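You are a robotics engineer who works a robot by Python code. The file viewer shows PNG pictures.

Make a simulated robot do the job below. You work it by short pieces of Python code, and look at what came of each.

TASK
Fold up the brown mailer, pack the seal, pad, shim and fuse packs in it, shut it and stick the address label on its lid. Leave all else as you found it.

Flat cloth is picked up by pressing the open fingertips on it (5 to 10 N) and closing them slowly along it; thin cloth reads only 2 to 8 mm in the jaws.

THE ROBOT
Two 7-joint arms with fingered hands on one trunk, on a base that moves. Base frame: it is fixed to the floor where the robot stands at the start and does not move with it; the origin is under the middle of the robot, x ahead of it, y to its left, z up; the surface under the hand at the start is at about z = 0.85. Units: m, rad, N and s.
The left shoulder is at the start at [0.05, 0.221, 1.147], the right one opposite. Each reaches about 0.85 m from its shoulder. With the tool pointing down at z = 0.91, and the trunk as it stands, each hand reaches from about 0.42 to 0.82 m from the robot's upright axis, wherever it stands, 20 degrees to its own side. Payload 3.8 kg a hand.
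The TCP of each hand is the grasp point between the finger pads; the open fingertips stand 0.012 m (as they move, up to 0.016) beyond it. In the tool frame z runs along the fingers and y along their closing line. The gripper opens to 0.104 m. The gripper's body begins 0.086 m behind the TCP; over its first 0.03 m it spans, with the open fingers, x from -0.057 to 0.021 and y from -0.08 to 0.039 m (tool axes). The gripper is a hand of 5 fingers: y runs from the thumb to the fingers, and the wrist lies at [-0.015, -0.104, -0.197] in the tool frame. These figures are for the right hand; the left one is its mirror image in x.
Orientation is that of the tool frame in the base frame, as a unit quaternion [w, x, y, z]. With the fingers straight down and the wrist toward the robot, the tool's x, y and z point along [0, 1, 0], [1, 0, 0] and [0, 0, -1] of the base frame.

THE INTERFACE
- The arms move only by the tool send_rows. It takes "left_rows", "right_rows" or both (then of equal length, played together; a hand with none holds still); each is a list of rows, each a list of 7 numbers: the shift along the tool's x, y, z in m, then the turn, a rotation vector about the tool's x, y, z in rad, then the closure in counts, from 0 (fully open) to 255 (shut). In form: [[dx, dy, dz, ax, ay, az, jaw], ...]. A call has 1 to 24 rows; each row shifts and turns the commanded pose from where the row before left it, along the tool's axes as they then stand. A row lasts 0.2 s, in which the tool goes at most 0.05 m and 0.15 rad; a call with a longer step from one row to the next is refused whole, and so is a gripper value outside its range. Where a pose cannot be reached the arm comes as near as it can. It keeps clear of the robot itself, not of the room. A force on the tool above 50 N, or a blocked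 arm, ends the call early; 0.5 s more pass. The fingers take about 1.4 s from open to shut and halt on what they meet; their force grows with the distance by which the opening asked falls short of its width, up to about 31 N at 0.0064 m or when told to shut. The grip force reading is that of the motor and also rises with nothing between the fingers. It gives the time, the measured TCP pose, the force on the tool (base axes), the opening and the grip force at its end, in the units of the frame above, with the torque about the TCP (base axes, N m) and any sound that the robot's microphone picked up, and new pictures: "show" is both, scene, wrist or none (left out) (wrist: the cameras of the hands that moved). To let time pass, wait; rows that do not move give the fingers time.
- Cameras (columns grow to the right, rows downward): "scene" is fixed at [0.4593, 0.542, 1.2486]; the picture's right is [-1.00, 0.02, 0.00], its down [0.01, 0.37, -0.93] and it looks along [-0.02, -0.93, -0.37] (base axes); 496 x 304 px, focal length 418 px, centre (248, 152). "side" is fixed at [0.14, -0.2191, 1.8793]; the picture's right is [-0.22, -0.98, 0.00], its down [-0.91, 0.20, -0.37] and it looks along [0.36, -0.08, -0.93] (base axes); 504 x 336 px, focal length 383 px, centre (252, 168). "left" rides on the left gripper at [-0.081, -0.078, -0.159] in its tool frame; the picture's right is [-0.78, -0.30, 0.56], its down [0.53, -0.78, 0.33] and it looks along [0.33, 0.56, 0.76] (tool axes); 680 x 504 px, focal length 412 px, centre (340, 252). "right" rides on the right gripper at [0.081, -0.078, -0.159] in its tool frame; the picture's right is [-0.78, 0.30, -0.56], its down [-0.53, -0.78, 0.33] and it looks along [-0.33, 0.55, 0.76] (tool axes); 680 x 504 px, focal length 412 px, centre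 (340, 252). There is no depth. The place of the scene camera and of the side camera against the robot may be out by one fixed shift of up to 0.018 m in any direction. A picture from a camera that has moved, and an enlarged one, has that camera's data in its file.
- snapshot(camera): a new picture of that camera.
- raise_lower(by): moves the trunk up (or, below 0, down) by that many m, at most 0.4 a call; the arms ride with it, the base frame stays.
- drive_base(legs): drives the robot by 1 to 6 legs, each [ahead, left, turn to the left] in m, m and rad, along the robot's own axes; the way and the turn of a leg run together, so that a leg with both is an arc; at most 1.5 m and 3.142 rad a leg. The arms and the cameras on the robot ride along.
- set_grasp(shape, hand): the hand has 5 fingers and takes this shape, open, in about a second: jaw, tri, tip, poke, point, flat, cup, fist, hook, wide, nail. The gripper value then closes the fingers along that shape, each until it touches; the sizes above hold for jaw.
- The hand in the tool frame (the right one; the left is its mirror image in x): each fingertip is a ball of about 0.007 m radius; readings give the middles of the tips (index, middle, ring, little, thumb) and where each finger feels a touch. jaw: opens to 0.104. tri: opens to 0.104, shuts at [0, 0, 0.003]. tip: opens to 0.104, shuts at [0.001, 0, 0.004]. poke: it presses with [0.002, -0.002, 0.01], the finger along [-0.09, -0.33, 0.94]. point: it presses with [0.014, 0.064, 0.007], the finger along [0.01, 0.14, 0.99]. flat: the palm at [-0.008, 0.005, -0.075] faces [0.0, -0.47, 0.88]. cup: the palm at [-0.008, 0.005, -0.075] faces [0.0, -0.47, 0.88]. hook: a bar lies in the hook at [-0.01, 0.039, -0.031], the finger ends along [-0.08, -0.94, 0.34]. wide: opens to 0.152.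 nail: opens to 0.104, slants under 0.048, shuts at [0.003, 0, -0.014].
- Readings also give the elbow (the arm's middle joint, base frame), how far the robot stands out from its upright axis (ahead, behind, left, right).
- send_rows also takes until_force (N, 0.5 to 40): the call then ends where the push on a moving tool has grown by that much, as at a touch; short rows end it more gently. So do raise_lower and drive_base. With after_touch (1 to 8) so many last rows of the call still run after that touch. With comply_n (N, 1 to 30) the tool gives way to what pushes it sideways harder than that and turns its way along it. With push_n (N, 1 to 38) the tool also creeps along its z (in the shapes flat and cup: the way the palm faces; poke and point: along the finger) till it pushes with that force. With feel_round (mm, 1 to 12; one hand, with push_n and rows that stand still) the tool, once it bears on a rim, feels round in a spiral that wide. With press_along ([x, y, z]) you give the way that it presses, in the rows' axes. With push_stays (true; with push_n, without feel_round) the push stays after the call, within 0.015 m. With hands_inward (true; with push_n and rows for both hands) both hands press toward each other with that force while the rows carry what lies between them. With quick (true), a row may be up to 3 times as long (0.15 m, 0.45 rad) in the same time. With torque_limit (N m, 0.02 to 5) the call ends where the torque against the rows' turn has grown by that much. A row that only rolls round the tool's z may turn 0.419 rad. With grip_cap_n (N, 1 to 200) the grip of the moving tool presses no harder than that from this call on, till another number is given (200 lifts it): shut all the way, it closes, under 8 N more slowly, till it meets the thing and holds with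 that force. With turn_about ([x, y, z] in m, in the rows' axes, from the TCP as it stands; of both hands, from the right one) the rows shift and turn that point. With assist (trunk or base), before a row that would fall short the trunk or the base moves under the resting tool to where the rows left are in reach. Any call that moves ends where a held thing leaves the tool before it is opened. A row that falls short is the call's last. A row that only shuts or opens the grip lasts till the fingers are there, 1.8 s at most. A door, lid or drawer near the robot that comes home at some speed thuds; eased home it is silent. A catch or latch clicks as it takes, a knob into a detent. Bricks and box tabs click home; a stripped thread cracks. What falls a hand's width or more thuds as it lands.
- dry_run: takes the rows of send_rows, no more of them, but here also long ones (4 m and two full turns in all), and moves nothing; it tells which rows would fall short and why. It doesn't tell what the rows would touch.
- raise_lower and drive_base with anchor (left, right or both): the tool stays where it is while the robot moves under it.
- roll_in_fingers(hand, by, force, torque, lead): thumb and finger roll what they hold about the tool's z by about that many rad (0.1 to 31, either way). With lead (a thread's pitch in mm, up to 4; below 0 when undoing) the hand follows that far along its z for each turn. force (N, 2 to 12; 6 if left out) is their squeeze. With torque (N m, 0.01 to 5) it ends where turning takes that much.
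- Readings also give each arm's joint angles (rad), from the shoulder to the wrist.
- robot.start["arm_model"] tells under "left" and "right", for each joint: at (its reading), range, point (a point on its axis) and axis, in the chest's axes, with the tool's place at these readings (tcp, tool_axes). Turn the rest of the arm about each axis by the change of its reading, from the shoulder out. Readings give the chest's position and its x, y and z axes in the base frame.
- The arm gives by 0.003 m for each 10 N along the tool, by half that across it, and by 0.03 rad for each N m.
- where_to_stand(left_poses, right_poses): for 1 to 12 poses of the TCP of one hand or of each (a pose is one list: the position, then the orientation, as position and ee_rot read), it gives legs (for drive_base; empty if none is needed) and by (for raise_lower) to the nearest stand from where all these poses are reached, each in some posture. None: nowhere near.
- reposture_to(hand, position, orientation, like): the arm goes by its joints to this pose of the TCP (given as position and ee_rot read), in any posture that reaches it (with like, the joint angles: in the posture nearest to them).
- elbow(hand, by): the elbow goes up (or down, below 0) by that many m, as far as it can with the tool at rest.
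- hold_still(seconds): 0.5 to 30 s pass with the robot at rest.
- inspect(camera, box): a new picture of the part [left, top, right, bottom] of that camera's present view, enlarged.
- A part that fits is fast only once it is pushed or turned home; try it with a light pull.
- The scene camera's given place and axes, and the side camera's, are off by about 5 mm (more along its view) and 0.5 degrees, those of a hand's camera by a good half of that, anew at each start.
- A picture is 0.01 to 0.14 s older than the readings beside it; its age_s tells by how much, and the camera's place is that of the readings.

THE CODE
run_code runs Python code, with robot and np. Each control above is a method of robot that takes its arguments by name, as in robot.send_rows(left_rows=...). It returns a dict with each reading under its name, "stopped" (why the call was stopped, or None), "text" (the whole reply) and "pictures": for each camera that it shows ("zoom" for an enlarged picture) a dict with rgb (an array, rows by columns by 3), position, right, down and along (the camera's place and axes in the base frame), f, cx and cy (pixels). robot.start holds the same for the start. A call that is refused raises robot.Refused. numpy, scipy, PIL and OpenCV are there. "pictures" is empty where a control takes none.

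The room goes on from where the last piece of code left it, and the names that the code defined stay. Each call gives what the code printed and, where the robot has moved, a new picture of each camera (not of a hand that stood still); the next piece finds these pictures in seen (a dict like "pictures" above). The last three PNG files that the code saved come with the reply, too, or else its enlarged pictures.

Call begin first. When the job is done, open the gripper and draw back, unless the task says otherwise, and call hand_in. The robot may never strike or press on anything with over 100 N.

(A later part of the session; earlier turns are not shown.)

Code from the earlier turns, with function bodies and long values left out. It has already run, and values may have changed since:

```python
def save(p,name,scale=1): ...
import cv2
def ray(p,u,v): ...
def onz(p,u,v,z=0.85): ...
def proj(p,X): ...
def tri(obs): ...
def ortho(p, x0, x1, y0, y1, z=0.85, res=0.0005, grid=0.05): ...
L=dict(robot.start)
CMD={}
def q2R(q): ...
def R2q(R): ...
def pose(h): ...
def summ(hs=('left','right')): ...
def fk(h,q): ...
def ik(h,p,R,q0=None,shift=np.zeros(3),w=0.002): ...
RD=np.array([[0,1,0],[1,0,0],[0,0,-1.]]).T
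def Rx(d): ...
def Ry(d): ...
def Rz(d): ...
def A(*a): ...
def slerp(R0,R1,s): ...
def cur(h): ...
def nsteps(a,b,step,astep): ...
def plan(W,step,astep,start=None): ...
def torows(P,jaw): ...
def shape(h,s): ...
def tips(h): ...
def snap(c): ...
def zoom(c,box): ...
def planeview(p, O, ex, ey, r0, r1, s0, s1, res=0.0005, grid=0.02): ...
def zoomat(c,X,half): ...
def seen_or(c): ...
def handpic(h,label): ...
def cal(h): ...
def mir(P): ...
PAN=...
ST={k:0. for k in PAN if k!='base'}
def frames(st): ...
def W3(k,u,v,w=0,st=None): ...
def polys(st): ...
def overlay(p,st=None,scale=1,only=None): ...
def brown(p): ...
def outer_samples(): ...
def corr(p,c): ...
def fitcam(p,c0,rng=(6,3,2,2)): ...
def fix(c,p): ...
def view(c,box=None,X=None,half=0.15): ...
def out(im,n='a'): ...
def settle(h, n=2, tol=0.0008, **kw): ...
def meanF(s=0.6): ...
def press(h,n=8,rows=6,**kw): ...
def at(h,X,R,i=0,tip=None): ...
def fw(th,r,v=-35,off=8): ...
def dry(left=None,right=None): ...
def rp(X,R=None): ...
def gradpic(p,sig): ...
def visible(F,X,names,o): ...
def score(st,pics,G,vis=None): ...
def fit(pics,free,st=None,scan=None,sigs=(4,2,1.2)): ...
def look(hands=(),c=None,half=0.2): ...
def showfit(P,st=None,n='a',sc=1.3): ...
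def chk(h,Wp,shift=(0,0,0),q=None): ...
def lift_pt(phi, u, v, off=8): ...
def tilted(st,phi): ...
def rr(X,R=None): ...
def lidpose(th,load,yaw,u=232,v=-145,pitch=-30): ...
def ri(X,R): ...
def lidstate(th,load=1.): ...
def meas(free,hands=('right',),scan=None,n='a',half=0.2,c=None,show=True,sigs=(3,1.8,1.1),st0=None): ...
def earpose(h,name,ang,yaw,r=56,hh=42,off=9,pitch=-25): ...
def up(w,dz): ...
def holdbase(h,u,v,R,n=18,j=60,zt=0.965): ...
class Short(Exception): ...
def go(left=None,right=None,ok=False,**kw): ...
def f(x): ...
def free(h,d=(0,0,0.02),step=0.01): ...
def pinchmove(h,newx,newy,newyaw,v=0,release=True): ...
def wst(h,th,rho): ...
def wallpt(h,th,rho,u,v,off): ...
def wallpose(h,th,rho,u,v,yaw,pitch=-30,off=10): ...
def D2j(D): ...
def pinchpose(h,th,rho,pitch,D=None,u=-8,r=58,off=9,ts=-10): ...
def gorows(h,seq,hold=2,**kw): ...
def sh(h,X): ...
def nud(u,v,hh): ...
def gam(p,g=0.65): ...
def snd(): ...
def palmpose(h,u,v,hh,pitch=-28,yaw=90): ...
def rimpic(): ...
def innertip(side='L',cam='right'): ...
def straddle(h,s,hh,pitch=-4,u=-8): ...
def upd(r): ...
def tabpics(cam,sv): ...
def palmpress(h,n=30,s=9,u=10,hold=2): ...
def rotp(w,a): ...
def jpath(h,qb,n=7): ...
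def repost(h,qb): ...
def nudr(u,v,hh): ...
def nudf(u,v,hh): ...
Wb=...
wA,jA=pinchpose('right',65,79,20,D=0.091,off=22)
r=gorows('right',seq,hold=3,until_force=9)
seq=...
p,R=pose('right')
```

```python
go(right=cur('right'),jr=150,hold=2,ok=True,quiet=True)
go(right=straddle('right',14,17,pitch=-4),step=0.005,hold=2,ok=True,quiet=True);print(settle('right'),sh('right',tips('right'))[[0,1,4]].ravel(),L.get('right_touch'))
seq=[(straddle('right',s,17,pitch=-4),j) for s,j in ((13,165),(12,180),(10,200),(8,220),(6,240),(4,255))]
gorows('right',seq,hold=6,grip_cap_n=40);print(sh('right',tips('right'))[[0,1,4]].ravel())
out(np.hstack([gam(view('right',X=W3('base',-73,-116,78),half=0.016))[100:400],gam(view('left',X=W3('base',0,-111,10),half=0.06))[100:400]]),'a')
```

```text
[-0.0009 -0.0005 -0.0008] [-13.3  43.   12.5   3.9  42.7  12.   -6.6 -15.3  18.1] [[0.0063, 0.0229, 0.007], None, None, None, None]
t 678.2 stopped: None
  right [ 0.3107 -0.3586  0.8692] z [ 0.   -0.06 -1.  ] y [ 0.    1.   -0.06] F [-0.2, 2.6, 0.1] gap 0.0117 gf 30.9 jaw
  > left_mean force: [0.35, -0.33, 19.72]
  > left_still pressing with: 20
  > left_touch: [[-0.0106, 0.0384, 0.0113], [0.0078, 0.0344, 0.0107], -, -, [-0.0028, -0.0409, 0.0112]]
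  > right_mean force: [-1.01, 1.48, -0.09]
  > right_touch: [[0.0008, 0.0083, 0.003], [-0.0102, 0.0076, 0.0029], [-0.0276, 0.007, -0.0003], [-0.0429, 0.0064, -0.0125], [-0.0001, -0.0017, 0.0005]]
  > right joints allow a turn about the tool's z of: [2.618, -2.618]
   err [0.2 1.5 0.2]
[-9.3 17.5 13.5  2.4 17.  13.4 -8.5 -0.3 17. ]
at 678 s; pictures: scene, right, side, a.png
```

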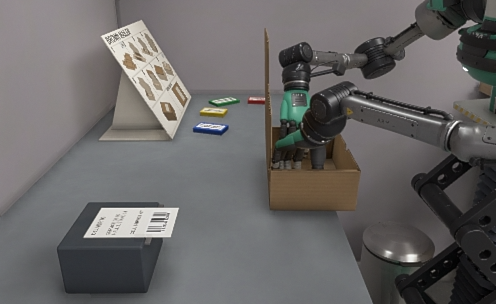

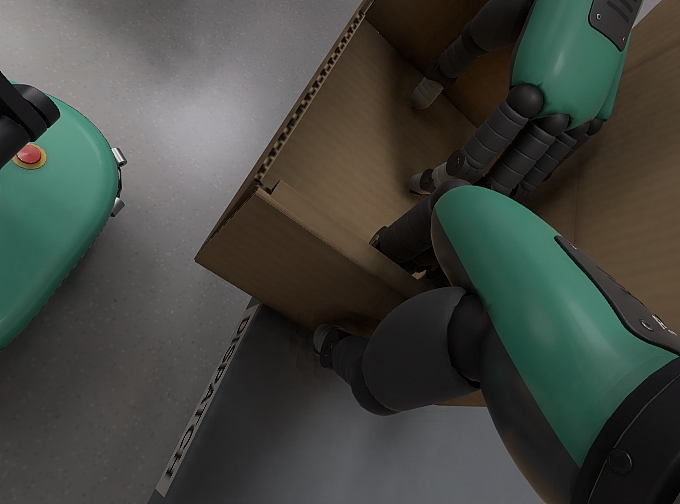

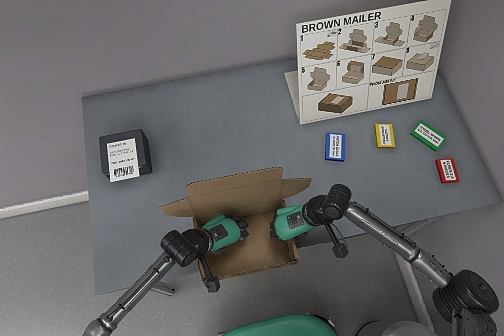

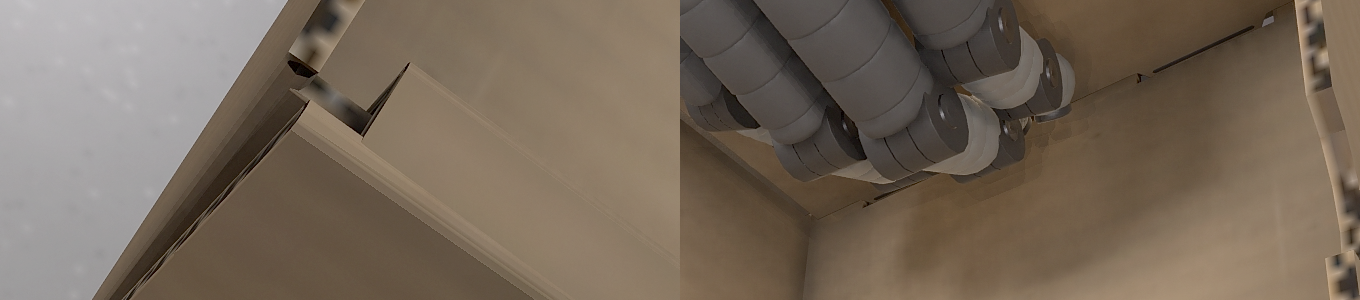

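```python
import inspect as _i
ST['outR']=90;ST['rimR']=90;ST['inR']=90;ST['earBR']=90;ST['earFR']=90
p,R=cur('right')
gorows('right',[((p,R),222)],hold=2)
gorows('right',[((p,R),170)],hold=2)
im1=tabpics('left',-1)
free('right',(0,0,0.11),step=0.02);summ()
im2=tabpics('left',-1)
out(np.vstack([im1,im2]),'tabs')
```

```text
SOUND: heard: click, click
t 679.3 stopped: None
  right [ 0.3105 -0.3597  0.8701] z [ 0.   -0.07 -1.  ] y [ 0.01  1.   -0.07] F [-0.5, 3.0, 0.6] gap 0.0147 gf 13.3 jaw
  > left_mean force: [0.38, -0.34, 19.77]
  > left_still pressing with: 20
  > left_touch: [[-0.0103, 0.039, 0.011], [0.0085, 0.0343, 0.0118], -, -, [-0.003, -0.0411, 0.0107]]
  > right_mean force: [-0.9, 2.5, 0.0]
  > right_touch: [[0.0052, 0.0079, 0.0035], [-0.0111, 0.0079, 0.0044], [-0.0279, 0.0068, 0.0009], -, [0.0007, -0.0021, 0.0012]]
  > right joints allow a turn about the tool's z of: [2.618, -2.618]
  > heard: click, click
   err [0.  0.4 1.1]
t 680.9 stopped: None
  right [ 0.3106 -0.3601  0.8701] z [-0.   -0.07 -1.  ] y [ 0.01  1.   -0.07] F [-1.0, -0.3, -0.5] gap 0.0334 gf 0.1 jaw
  > left_mean force: [0.03, -0.05, 19.95]
  > left_still pressing with: 20
  > left_touch: [[-0.0103, 0.0386, 0.0115], [0.0082, 0.0347, 0.0112], -, -, [-0.0033, -0.0408, 0.0117]]
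  > right_mean force: [0.11, 0.62, 0.0]
  > right joints allow a turn about the tool's z of: [2.618, -2.618]
   err [ 0.1 -0.   1.1]
t 682.6 stopped: None
  left [ 0.3297 -0.2013  0.8656] z [ 0. -0. -1.] y [ 0.37 -0.93  0.  ] F [0.5, -0.1, 19.4] gap 0.0574 gf 0.5 jaw
  right [ 0.3122 -0.3606  0.9791] z [ 0.   -0.07 -1.  ] y [ 0.01  1.   -0.07] F [0.1, -0.7, -0.6] gap 0.0334 gf 0.2 jaw
  > left_still pressing with: 20
  > left_touch: [[-0.0091, 0.0386, 0.0106], [0.0091, 0.0344, 0.0102], -, -, [-0.0031, -0.0412, 0.0116]]
  > right joints allow a turn about the tool's z of: [3.142, -2.618]
at 683 s; pictures: scene, right, side, tabs.png
```

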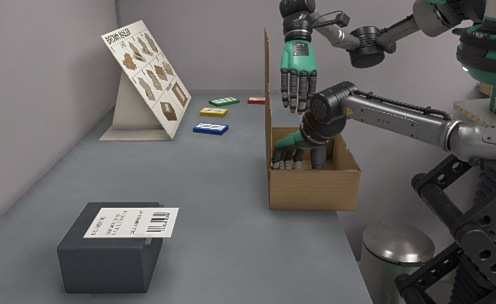

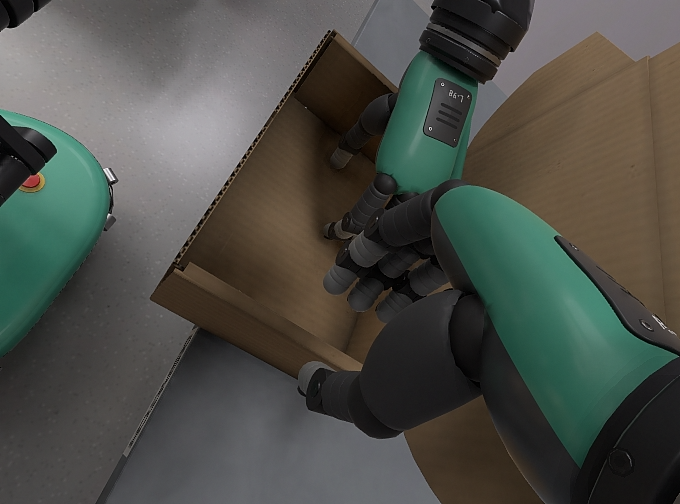

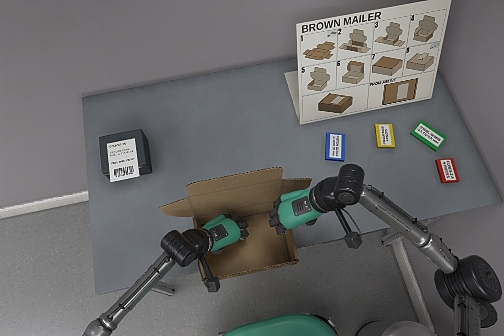

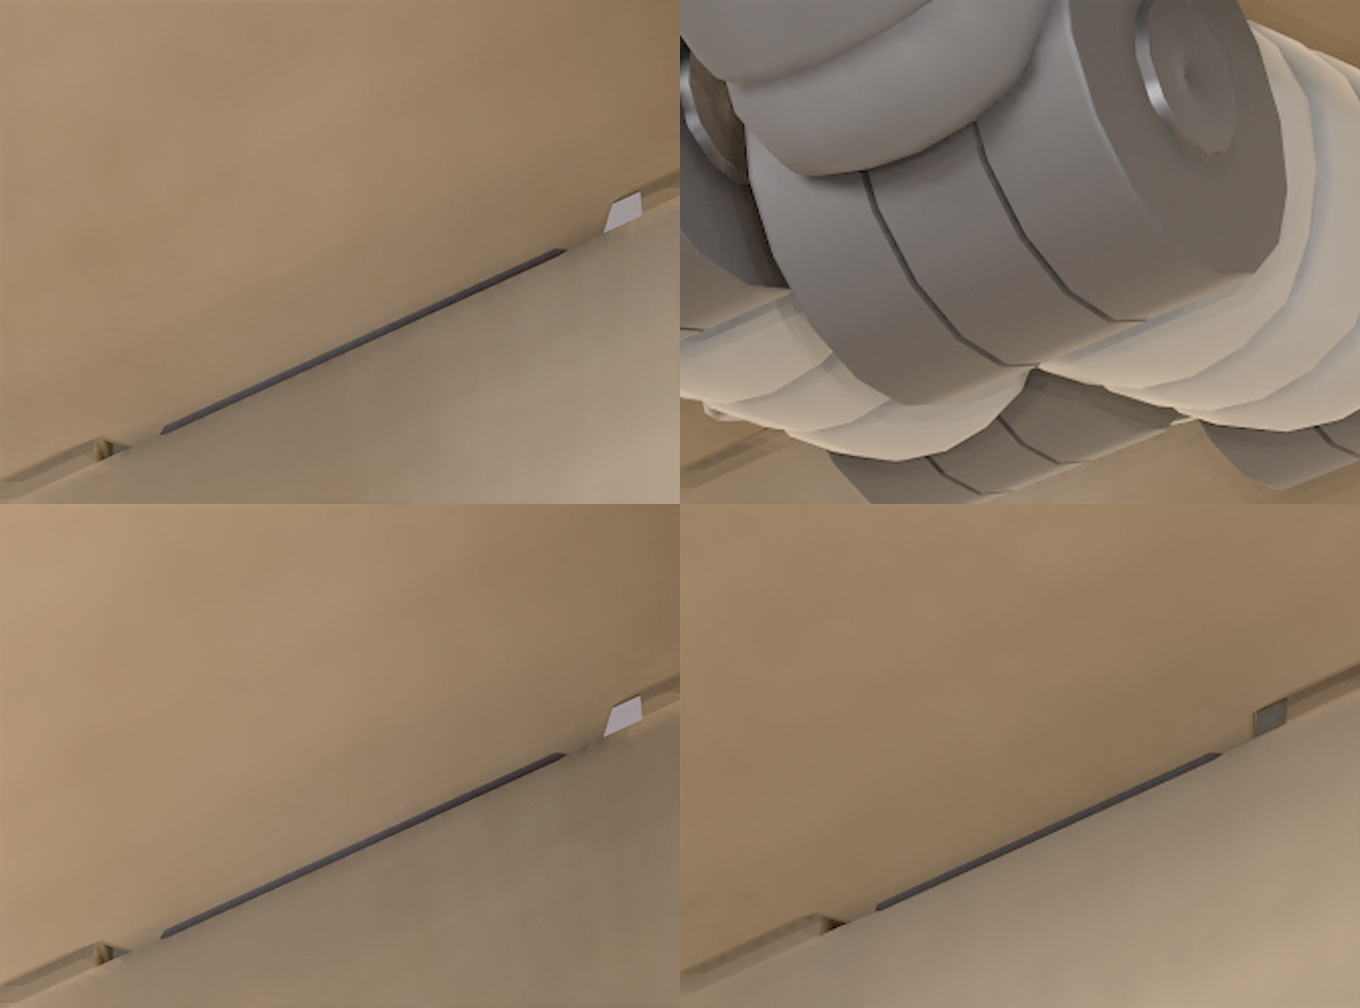

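```python
p,R=cur('right') if 'right' in CMD else pose('right')
go(right=(A(0.31,-0.45,1.0),R),hold=1,quiet=True)
free('left',(0,0,0.03))
free('left',(-0.01,0.0,0.10),step=0.03);summ()
im1=tabpics('left',-1)
im2=tabpics('right',1)
out(np.vstack([im1,im2]),'tabs')
```

```text
t 686.9 stopped: None
  left [ 0.3202 -0.2012  0.9967] z [ 0.01 -0.01 -1.  ] y [ 0.37 -0.93  0.01] F [0.1, 0.4, -1.1] gap 0.0585 gf 0.0 jaw
  right [ 0.3105 -0.4476  0.9985] z [-0.   -0.07 -1.  ] y [ 0.01  1.   -0.07] F [0.7, 0.2, -0.3] gap 0.0334 gf 0.0 jaw
  > left joints allow a turn about the tool's z of: [2.967, -2.793]
at 687 s; pictures: scene, right, left, side, tabs.png
```

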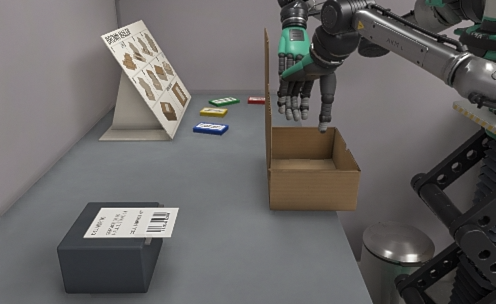

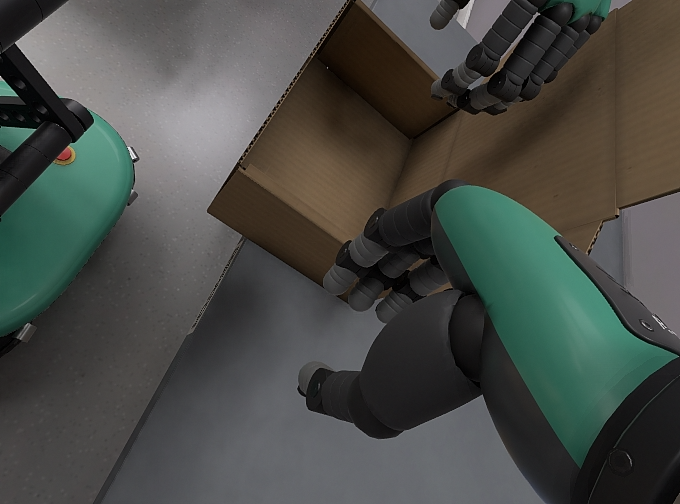

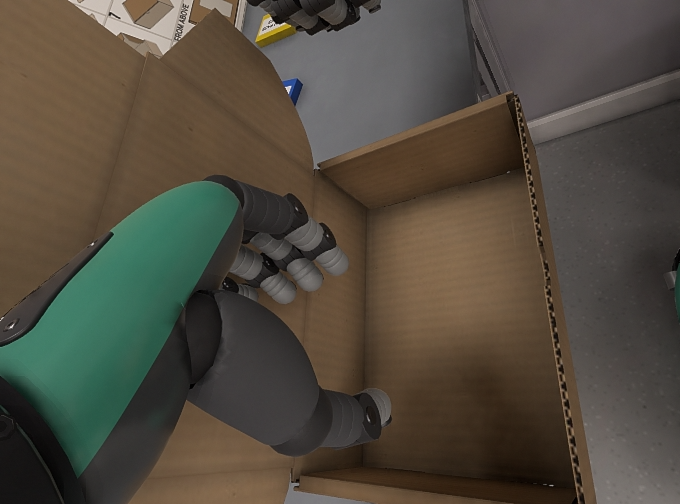

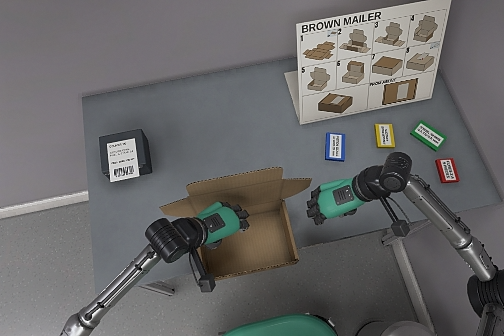

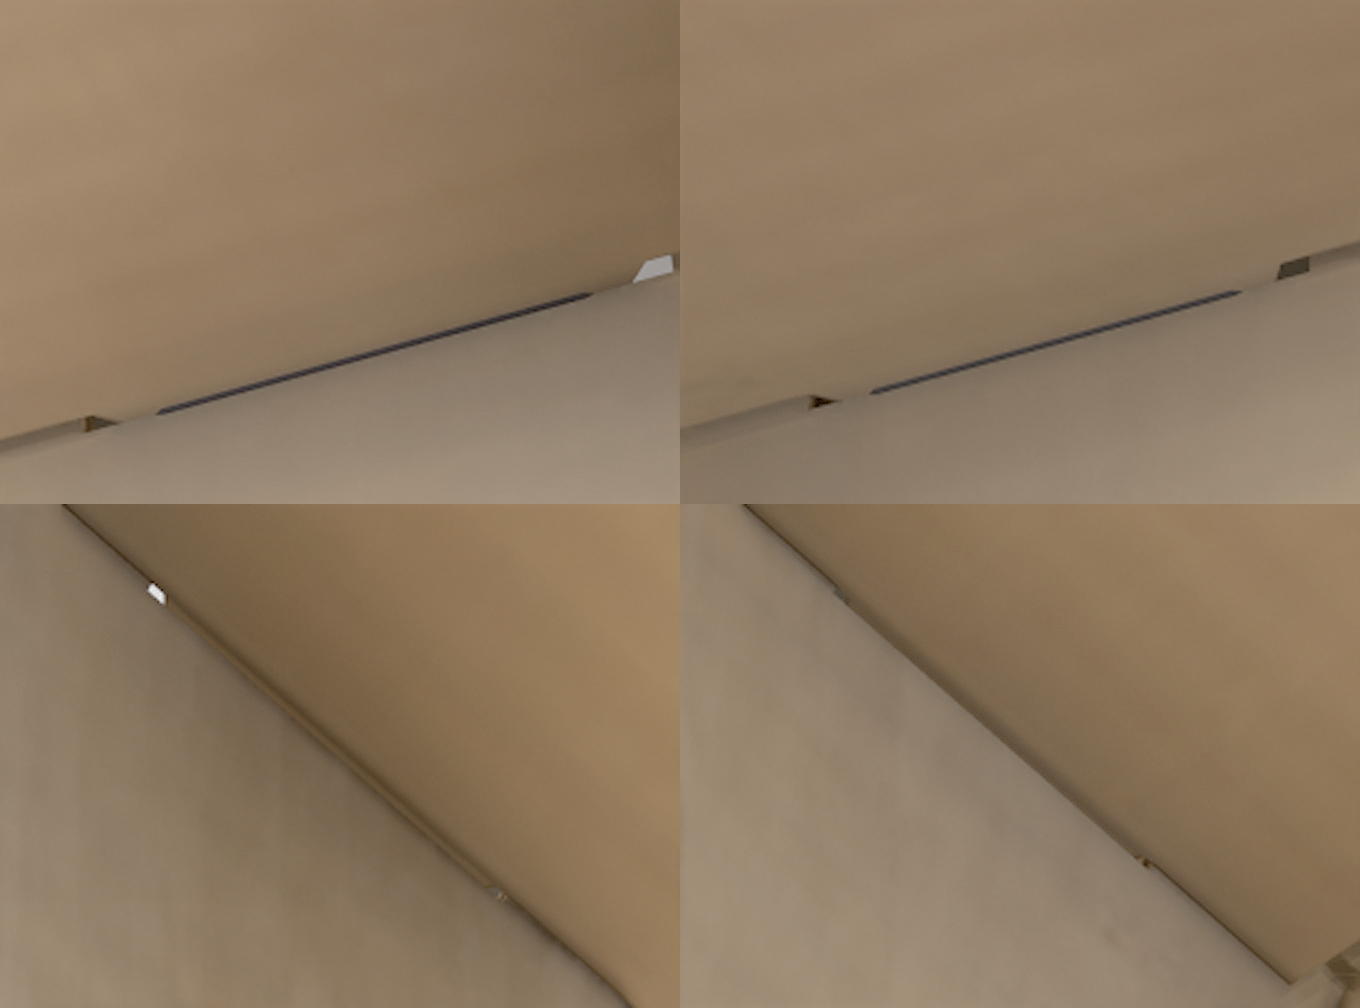

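```python
p,R=pose('left');CMD.pop('left',None)
go(left=(A(0.31,-0.12,1.0),R),hold=1,quiet=True)
p,R=cur('right')
go(right=(A(0.31,-0.47,1.03),R),hold=1,quiet=True)
shape('right','flat')
P=palmpose('right',10,-110,135);print(P)
dry(right=[P,palmpose('right',10,-110,102),palmpose('right',10,-110,70)])
```

```text
right flat [[0.0109, 0.0911, -0.0186], [-0.0104, 0.1017, -0.0144], [-0.0322, 0.0903, -0.0157], [-0.0542, 0.0722, -0.0324], [0.0462, 0.0527, -0.0457]] 0.0958 None
(array([ 0.3209, -0.3244,  0.9184]), array([[-0.9999,  0.0108,  0.0057],
       [ 0.0122,  0.8829,  0.4694],
       [ 0.    ,  0.4695, -0.8829]]))
every row is in reach
at 690 s; pictures: scene, right, left, side
```

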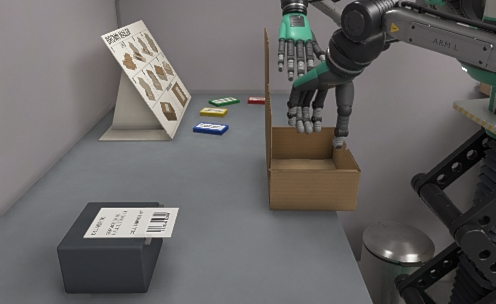

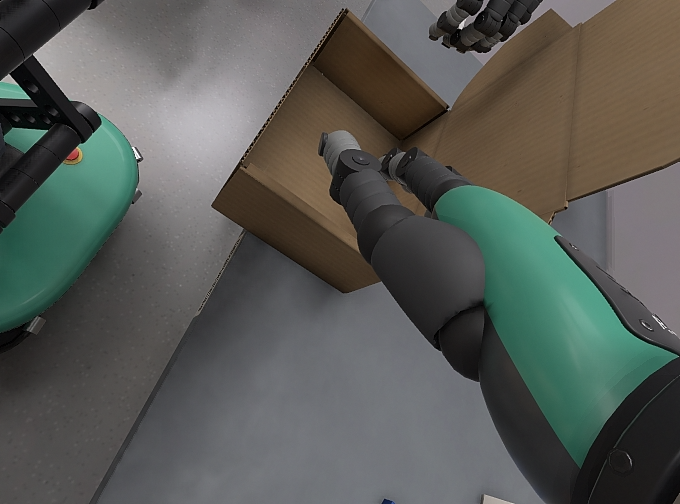

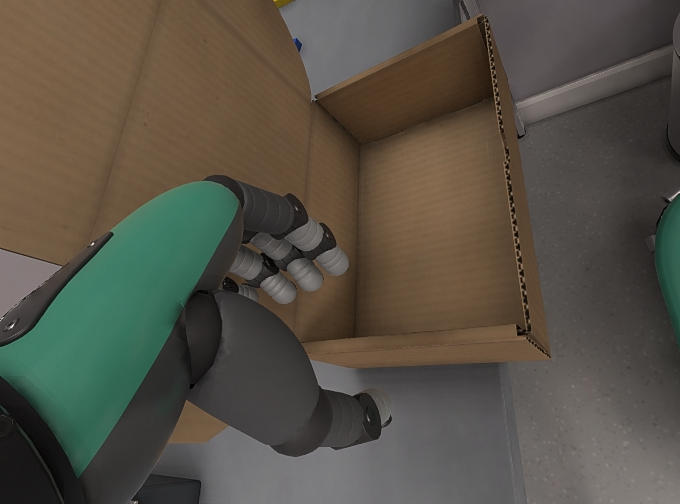

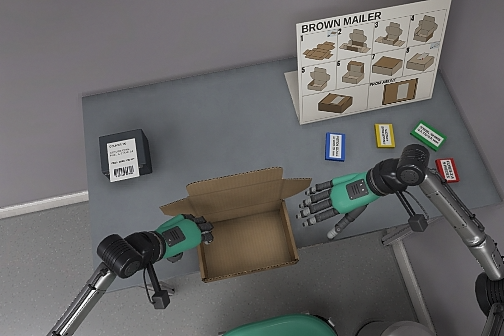

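```python
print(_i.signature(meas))
st=meas(['x','y','yaw','lid','tuck','dustL','dustR'])
print({k:round(st[k],4) for k in ['x','y','yaw','lid','tuck','dustL','dustR']})
```

```text
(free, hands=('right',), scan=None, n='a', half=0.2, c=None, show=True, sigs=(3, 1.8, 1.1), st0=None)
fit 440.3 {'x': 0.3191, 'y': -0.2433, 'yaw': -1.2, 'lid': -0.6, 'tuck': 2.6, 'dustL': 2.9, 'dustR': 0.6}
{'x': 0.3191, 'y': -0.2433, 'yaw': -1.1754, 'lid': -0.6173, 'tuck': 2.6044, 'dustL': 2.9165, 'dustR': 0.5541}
at 690 s; pictures: a.png
```

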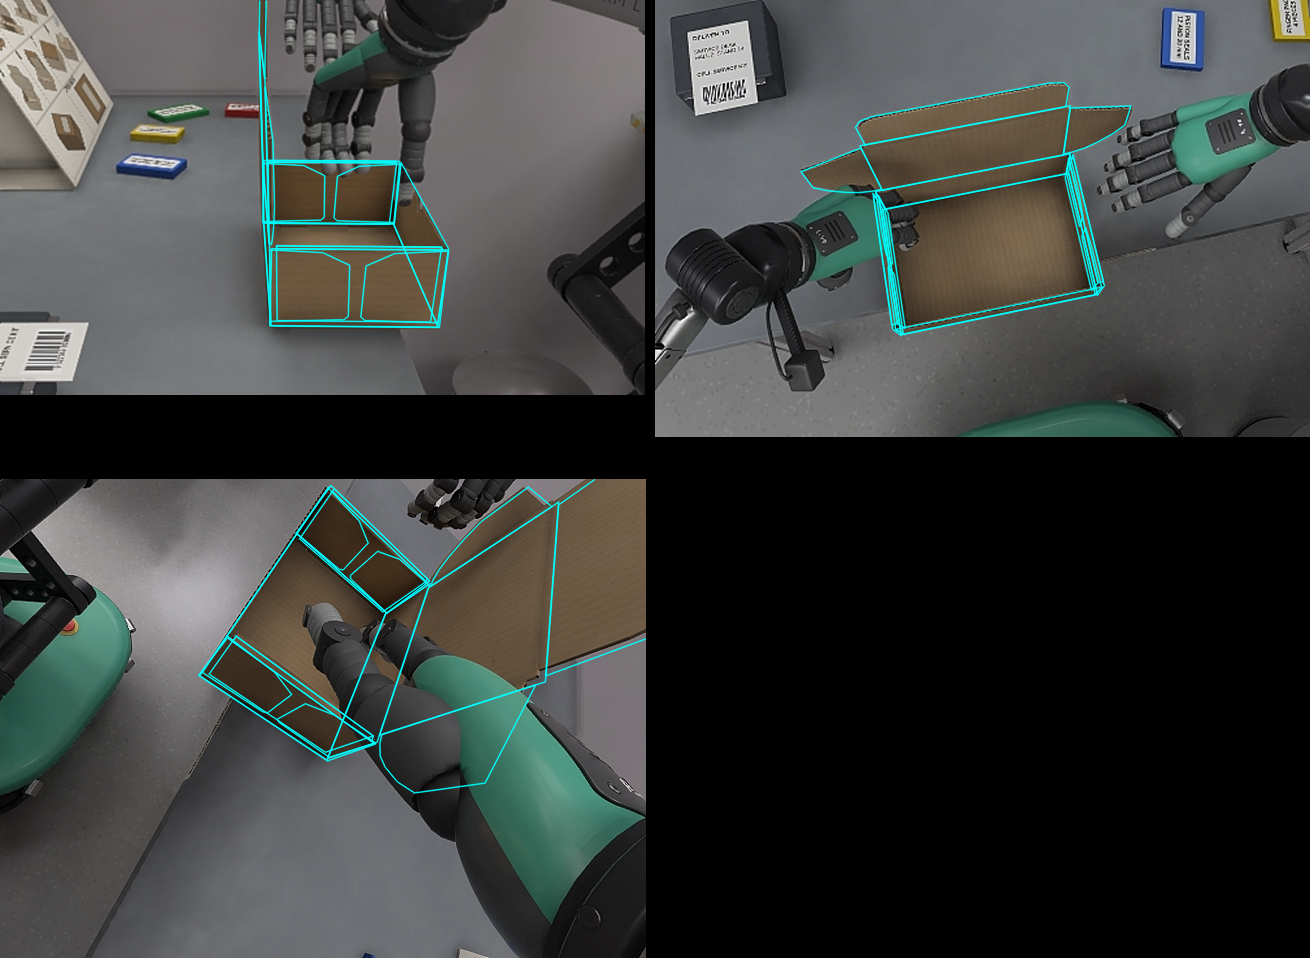

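```python
for k in ['x','y','yaw']: ST[k]=st[k]
palmpress('right',30,hold=4)
im1=tabpics('left',-1)
free('right',(0,0,0.03))
im2=tabpics('left',-1)
out(np.vstack([im1,im2]),'tabs')
```

```text
t 698.6 stopped: None
  right [ 0.3193 -0.3227  0.8673] z [ 0.    0.45 -0.89] y [0.03 0.89 0.45] F [-2.7, 0.2, 29.9] gap 0.0958 gf 0.0 flat
  > left_mean force: [-0.01, 0.16, 0.0]
  > right_mean force: [-0.4, 0.42, 24.96]
  > right_still pressing with: 30
  > right_touch: [-, -, -, -, [0.0216, -0.0012, -0.0709]]
  > right joints allow a turn about the tool's z of: [2.793, -2.269]
[[10.4 10.  84.3]]
at 705 s; pictures: scene, right, side, tabs.png
```

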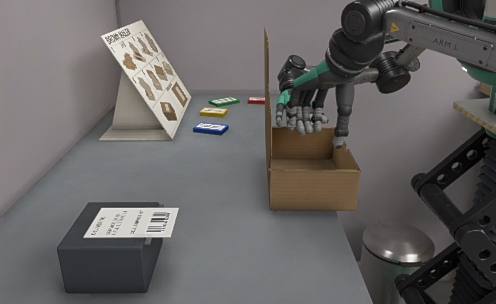

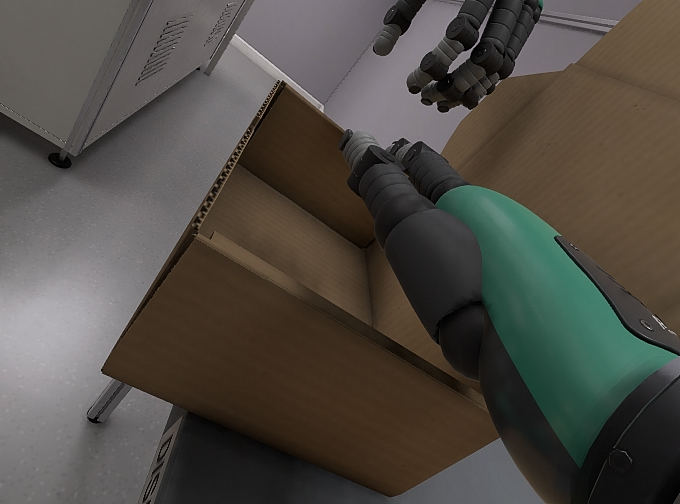

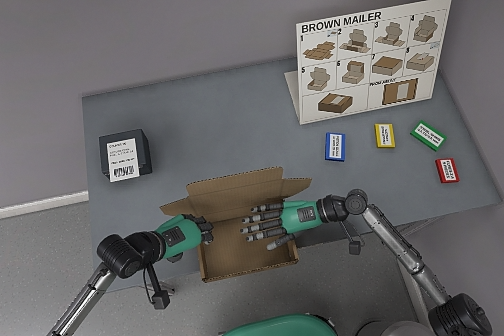

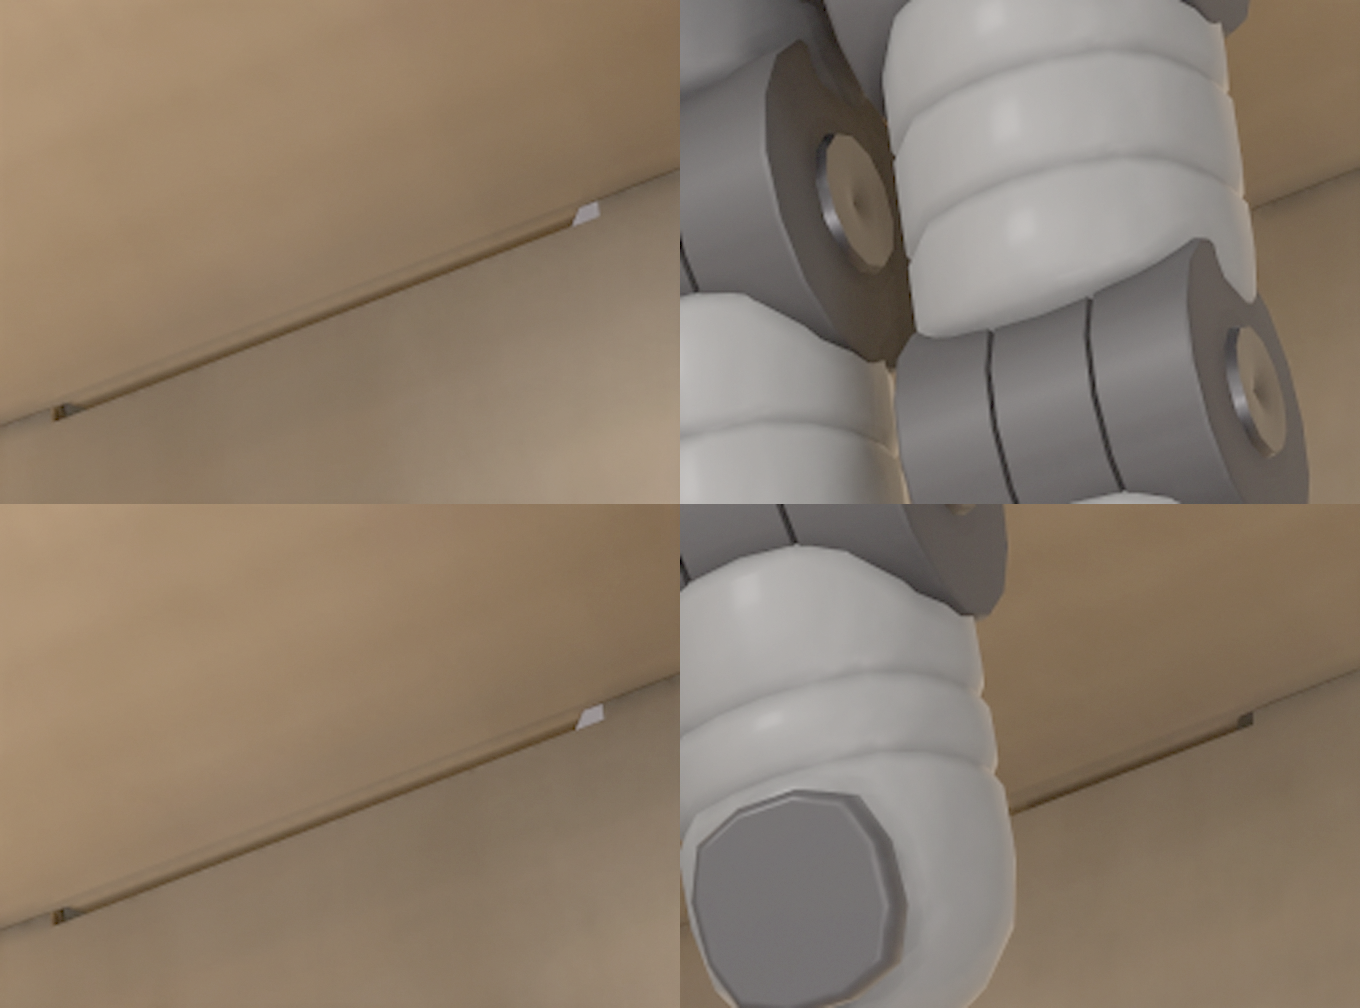

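```python
p,R=pose('right');CMD.pop('right',None)
go(right=[(p+A(0,-0.02,0.04),R),(A(0.31,-0.45,1.0),Rz(90)@RD)],hold=1,quiet=True)
shape('right','jaw')
print(PAN['dustL']);print(PAN['dustR']);print(PAN['tuck']);print(PAN['lid']);print(PAN['front']);print(PAN['back'])
```

```text
right jaw [[0.006, 0.0591, 0.0015], [-0.0115, 0.062, 0.004], [-0.0277, 0.0628, -0.0004], [-0.044, 0.0591, -0.0209], [0.0092, -0.052, 0.0038]] 0.0999 None
('lid', (0, 108), (1, 0), [(157, 108), (159, 119), (165, 133), (176, 146), (196, 163), (217, 175), (272, 175), (297, 108)])
('lid', (0, -108), (-1, 0), [(157, -108), (159, -119), (165, -133), (176, -146), (196, -163), (217, -175), (272, -175), (297, -108)])
('lid', (303, 0), (0, -1), [(303, -103), (303, 103), (357, 103), (371, 97), (377, 83), (377, -83), (371, -97), (357, -103)])
('back', (154, 0), (0, -1), [(154, -108), (154, 108), (303, 108), (303, -108)])
('base', (-76.5, 0), (0, 1), [(-76.5, -116), (-76.5, 116), (-154, 116), (-154, -116)])
('base', (76.5, 0), (0, -1), [(76.5, -116), (76.5, 116), (154, 116), (154, -116)])
at 707 s; pictures: scene, right, side
```

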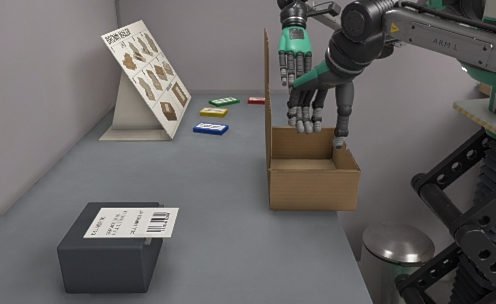

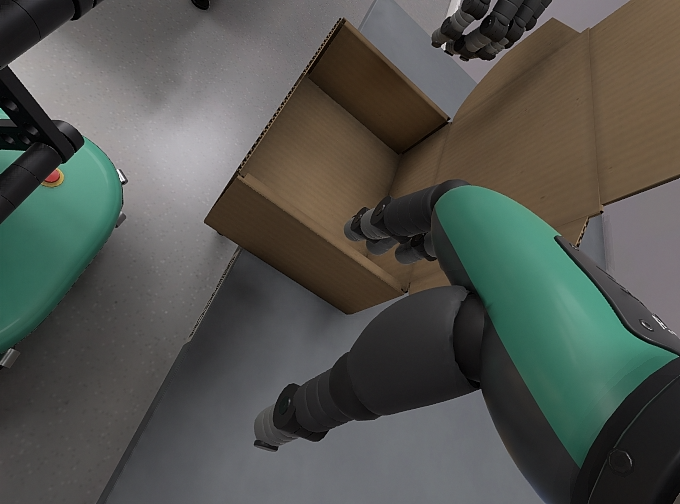

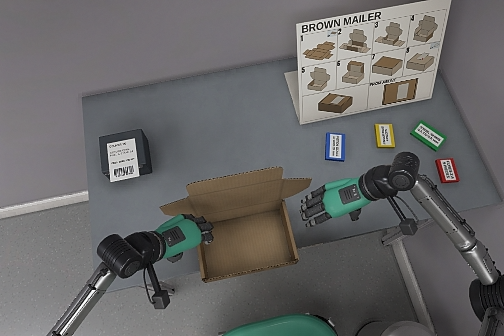

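```python
RB=Rz(ST['yaw']+90)@RD
G=W3('base',-12,-115,0)
go(right=(A(G[0],G[1],0.975),RB),jr=140,hold=2,quiet=True)
go(right=(A(G[0],G[1],0.900),RB),step=0.015,hold=1,quiet=True);settle('right')
go(right=cur('right'),jr=255,hold=2,grip_cap_n=10)
S2={**ST,'x':0.38,'y':-0.245,'yaw':0.0};G2=W3('base',-12,-115,0,S2);R2=Rz(90)@RD
go(right=(A(G2[0],G2[1],0.9005),R2),step=0.006,astep=0.03,hold=2)
ST.update(S2)
go(right=cur('right'),jr=150,hold=1,quiet=True)
go(right=[(cur('right')[0]+A(0,0,0.08),R2),(A(0.35,-0.45,1.0),R2)],step=0.02,hold=1,quiet=True)
st=meas(['x','y','yaw','lid'])
```

```text
t 714.0 stopped: None
  right [ 0.3059 -0.3574  0.8997] z [ 0. -0. -1.] y [ 0.02  1.   -0.  ] F [-0.7, 0.5, 0.1] gap 0.0039 gf 9.7 jaw
  > left_mean force: [0.11, -0.12, -0.01]
  > right_mean force: [-0.19, 0.06, 0.05]
  > right_touch: [[0.0067, 0.0051, 0.0031], [-0.0112, 0.0042, 0.0044], [-0.0278, 0.0022, 0.0015], [-0.0423, 0.0022, -0.0125], [0.0001, -0.0045, 0.003]]
  > right joints allow a turn about the tool's z of: [2.094, -2.618]
   err right [ 1.2  0.6 -0.3] mm 0.3 deg  q [0.637, 0.73, -0.686, 1.897, 1.379, -1.363, -0.787]
t 716.7 stopped: None
  right [ 0.3677 -0.3592  0.8982] z [-0. -0. -1.] y [-0.  1.  0.] F [-0.8, -0.2, 0.4] gap 0.0034 gf 10.0 jaw
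  > left_mean force: [-0.13, 0.2, -0.25]
  > right_mean force: [0.06, -0.18, -0.05]
  > right_touch: [[0.0072, 0.0044, 0.0035], [-0.0111, 0.0039, 0.0036], [-0.0274, 0.0022, 0.0002], [-0.0424, 0.0005, -0.0134], [-0.0003, -0.0045, 0.0029]]
  > right joints allow a turn about the tool's z of: [2.269, -2.269]
   err right [-0.3  0.8 -2.3] mm 0.2 deg  q [0.787, 0.597, -0.712, 1.611, 1.398, -1.424, -0.925]
fit 423.9 {'x': 0.388, 'y': -0.2475, 'yaw': -4.4, 'lid': -0.5}
at 721 s; pictures: scene, right, side, a.png
```

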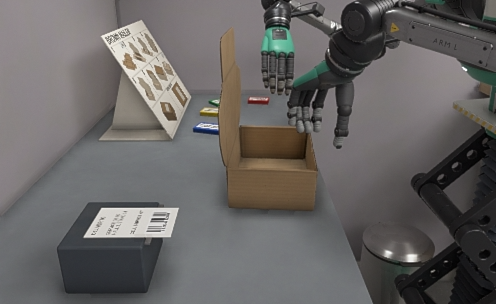

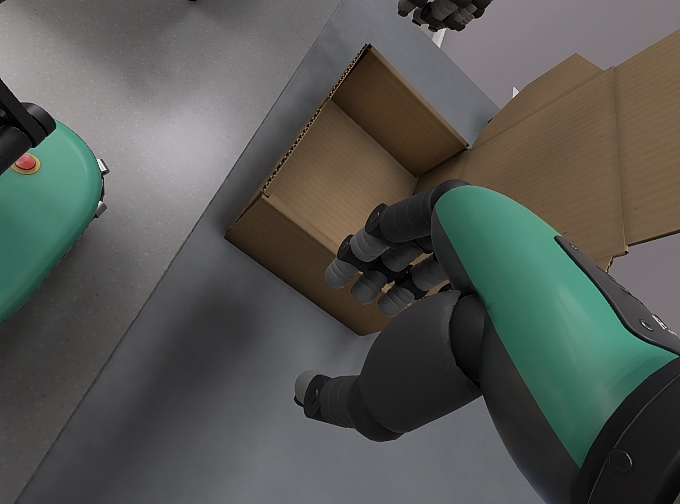

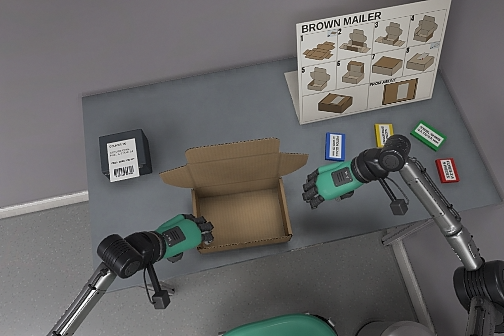

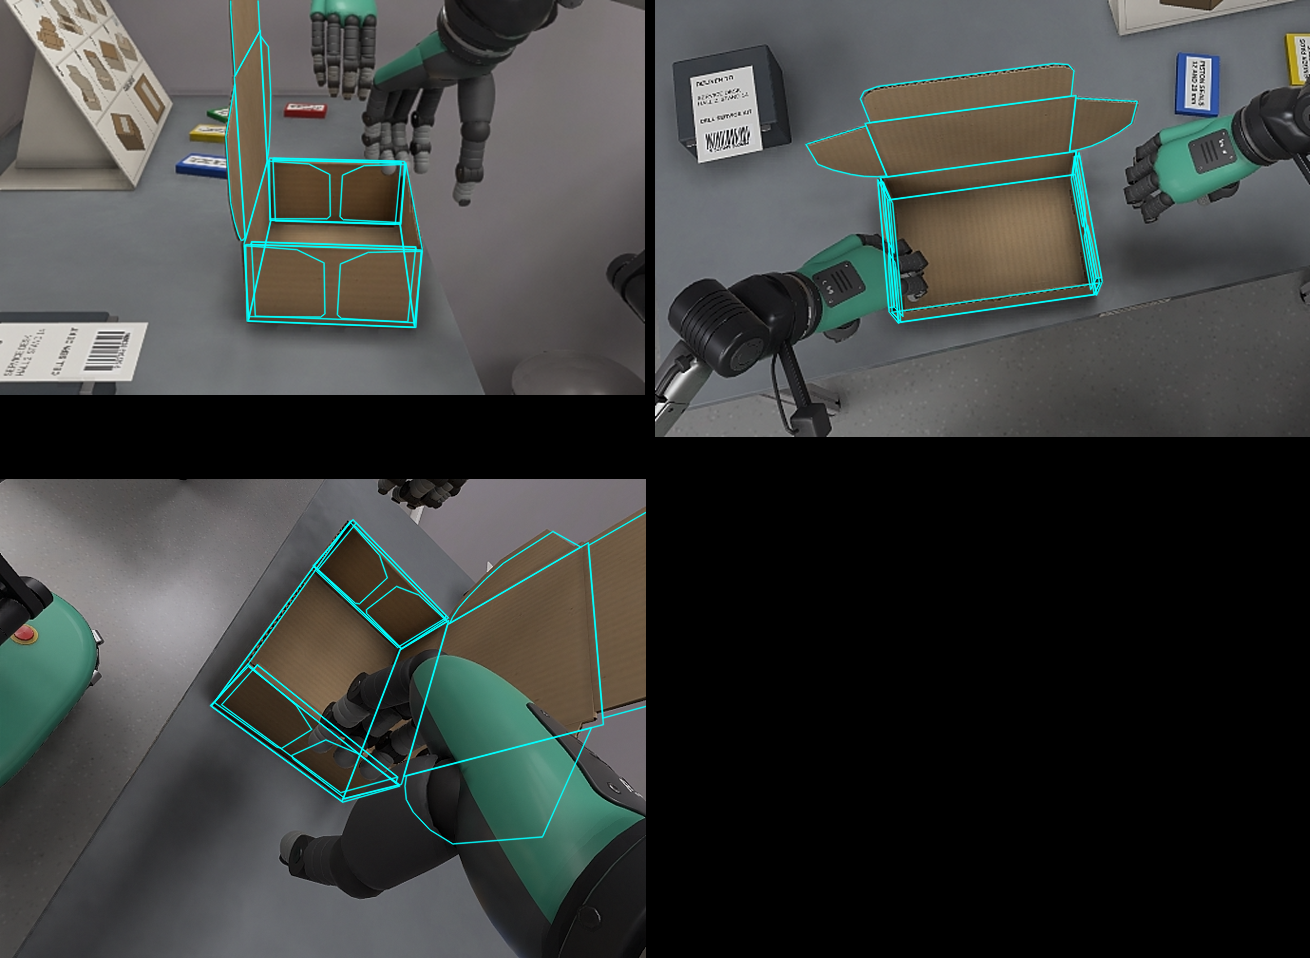

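```python
for k in ['x','y','yaw']: ST[k]=st[k]
ST['lid']=-0.5
Rl=cur('left')[1]
go(left=(A(0.27,0.0,1.03),Rl),right=(A(0.35,-0.58,1.02),Rz(60)@RD),hold=1,quiet=True)
r=upd(robot.drive_base(legs=[[0.07,0,0]]));CMD.clear();summ()
print(L['robot x, y, heading'])
go(right=(A(0.44,-0.64,1.0),Rz(10)@RD),jr=0,hold=1)
p=view('side',X=A(0.48,-0.70,0.86),half=0.2)
out(ortho(p,0.33,0.65,-0.92,-0.48,z=0.867),'a')
```

```text
t 723.6 stopped: None
  left [0.3341 0.0027 1.0346] z [ 0.01 -0.01 -1.  ] y [ 0.37 -0.93  0.01] F [0.2, 0.8, 0.3] gap 0.0586 gf 0.1 jaw
  right [ 0.4182 -0.5788  1.0189] z [ 0.01 -0.   -1.  ] y [0.5  0.87 0.  ] F [-0.2, -0.5, 0.8] gap 0.0401 gf 0.1 jaw
[-0.0413, -0.2635, 0.004]
t 725.9 stopped: None
  right [ 0.4428 -0.6399  0.9998] z [-0. -0. -1.] y [ 0.98  0.17 -0.  ] F [-0.3, 0.7, -0.1] gap 0.1031 gf 0.1 jaw
  > right joints allow a turn about the tool's z of: [2.793, -2.967]
   err right [ 2.8  0.1 -0.2] mm 0.3 deg  q [0.213, 1.419, -0.094, 1.955, 1.29, -1.045, 0.258]
at 726 s; pictures: scene, right, left, side, a.png
```

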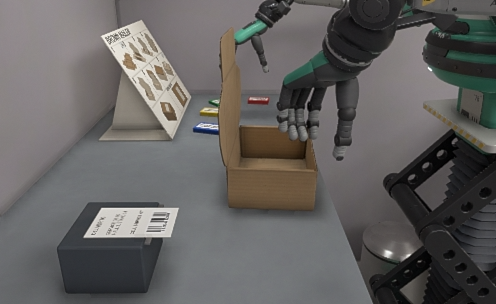

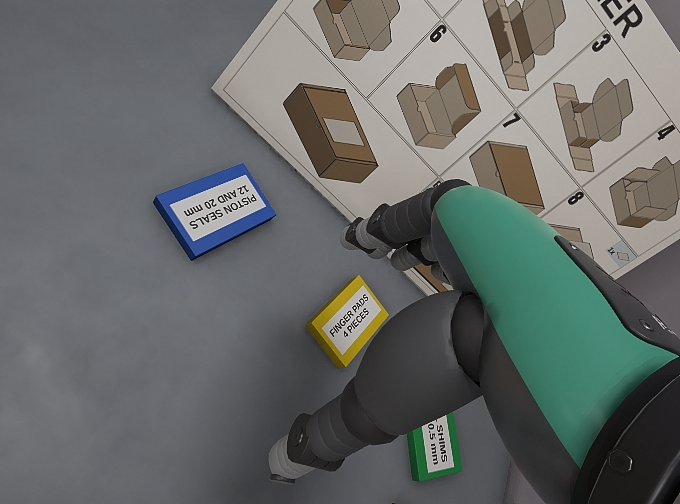

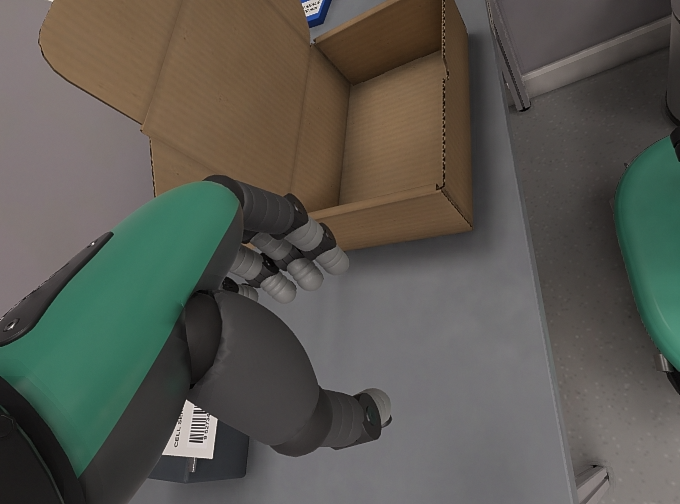

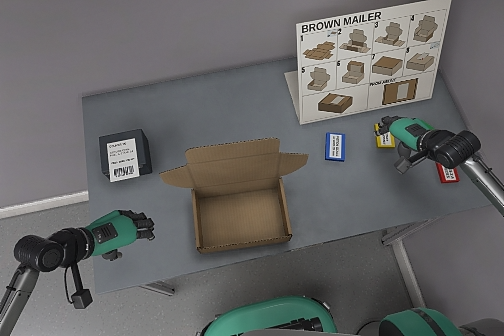

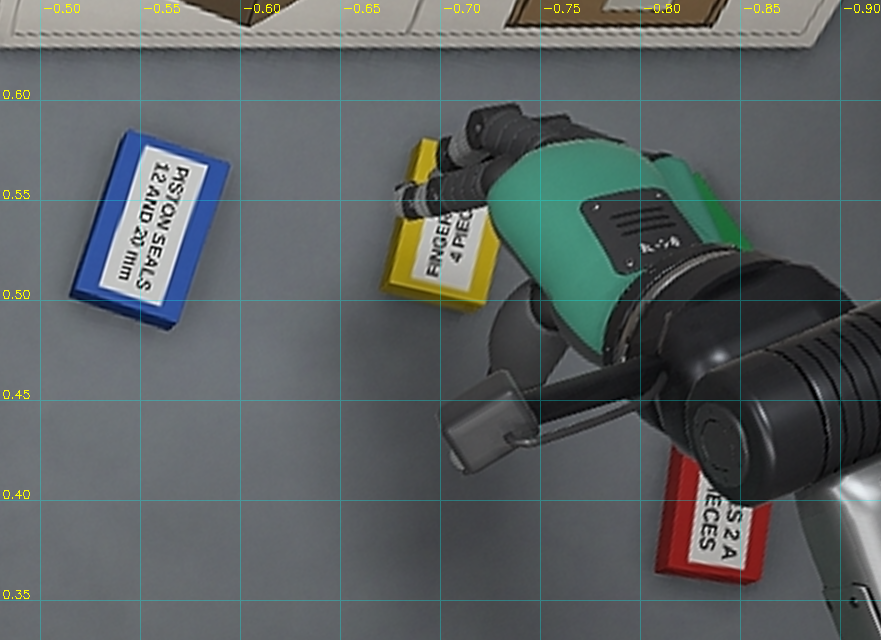

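```python
PV=[snap('right')]
go(right=(A(0.40,-0.80,1.0),Rz(-25)@RD),hold=1)
PV.append(snap('right'))
go(right=(A(0.30,-0.72,1.02),Rz(-45)@RD),hold=1)
PV.append(snap('right'))
PV.append(view('side',X=A(0.48,-0.70,0.86),half=0.2))
out(np.vstack([np.hstack([cv2.resize(np.asarray(PV[i]['rgb']),(680,504)) for i in r_]) for r_ in ((0,1),(2,3))]),'a')
```

```text
t 727.6 stopped: None
  right [ 0.4002 -0.8006  1.0004] z [-0.01 -0.   -1.  ] y [ 0.91 -0.42 -0.  ] F [-0.3, 0.4, 0.1] gap 0.1031 gf 0.0 jaw
  > right joints allow a turn about the tool's z of: [0.698, -2.094]
   err right [ 0.2 -0.6  0.4] mm 0.4 deg  q [-0.272, 1.164, 0.595, 1.862, 0.953, -1.306, 0.485]
t 729.1 stopped: None
  right [ 0.3035 -0.7208  1.0225] z [-0.01 -0.   -1.  ] y [ 0.7  -0.71 -0.  ] F [-0.1, -0.5, -0.8] gap 0.1031 gf 0.0 jaw
  > right joints allow a turn about the tool's z of: [0.873, -4.014]
   err right [ 3.5 -0.8  2.5] mm 0.4 deg  q [-0.407, 0.932, 0.777, 2.391, 0.702, -1.763, 0.932]
at 729 s; pictures: scene, right, side, a.png
```

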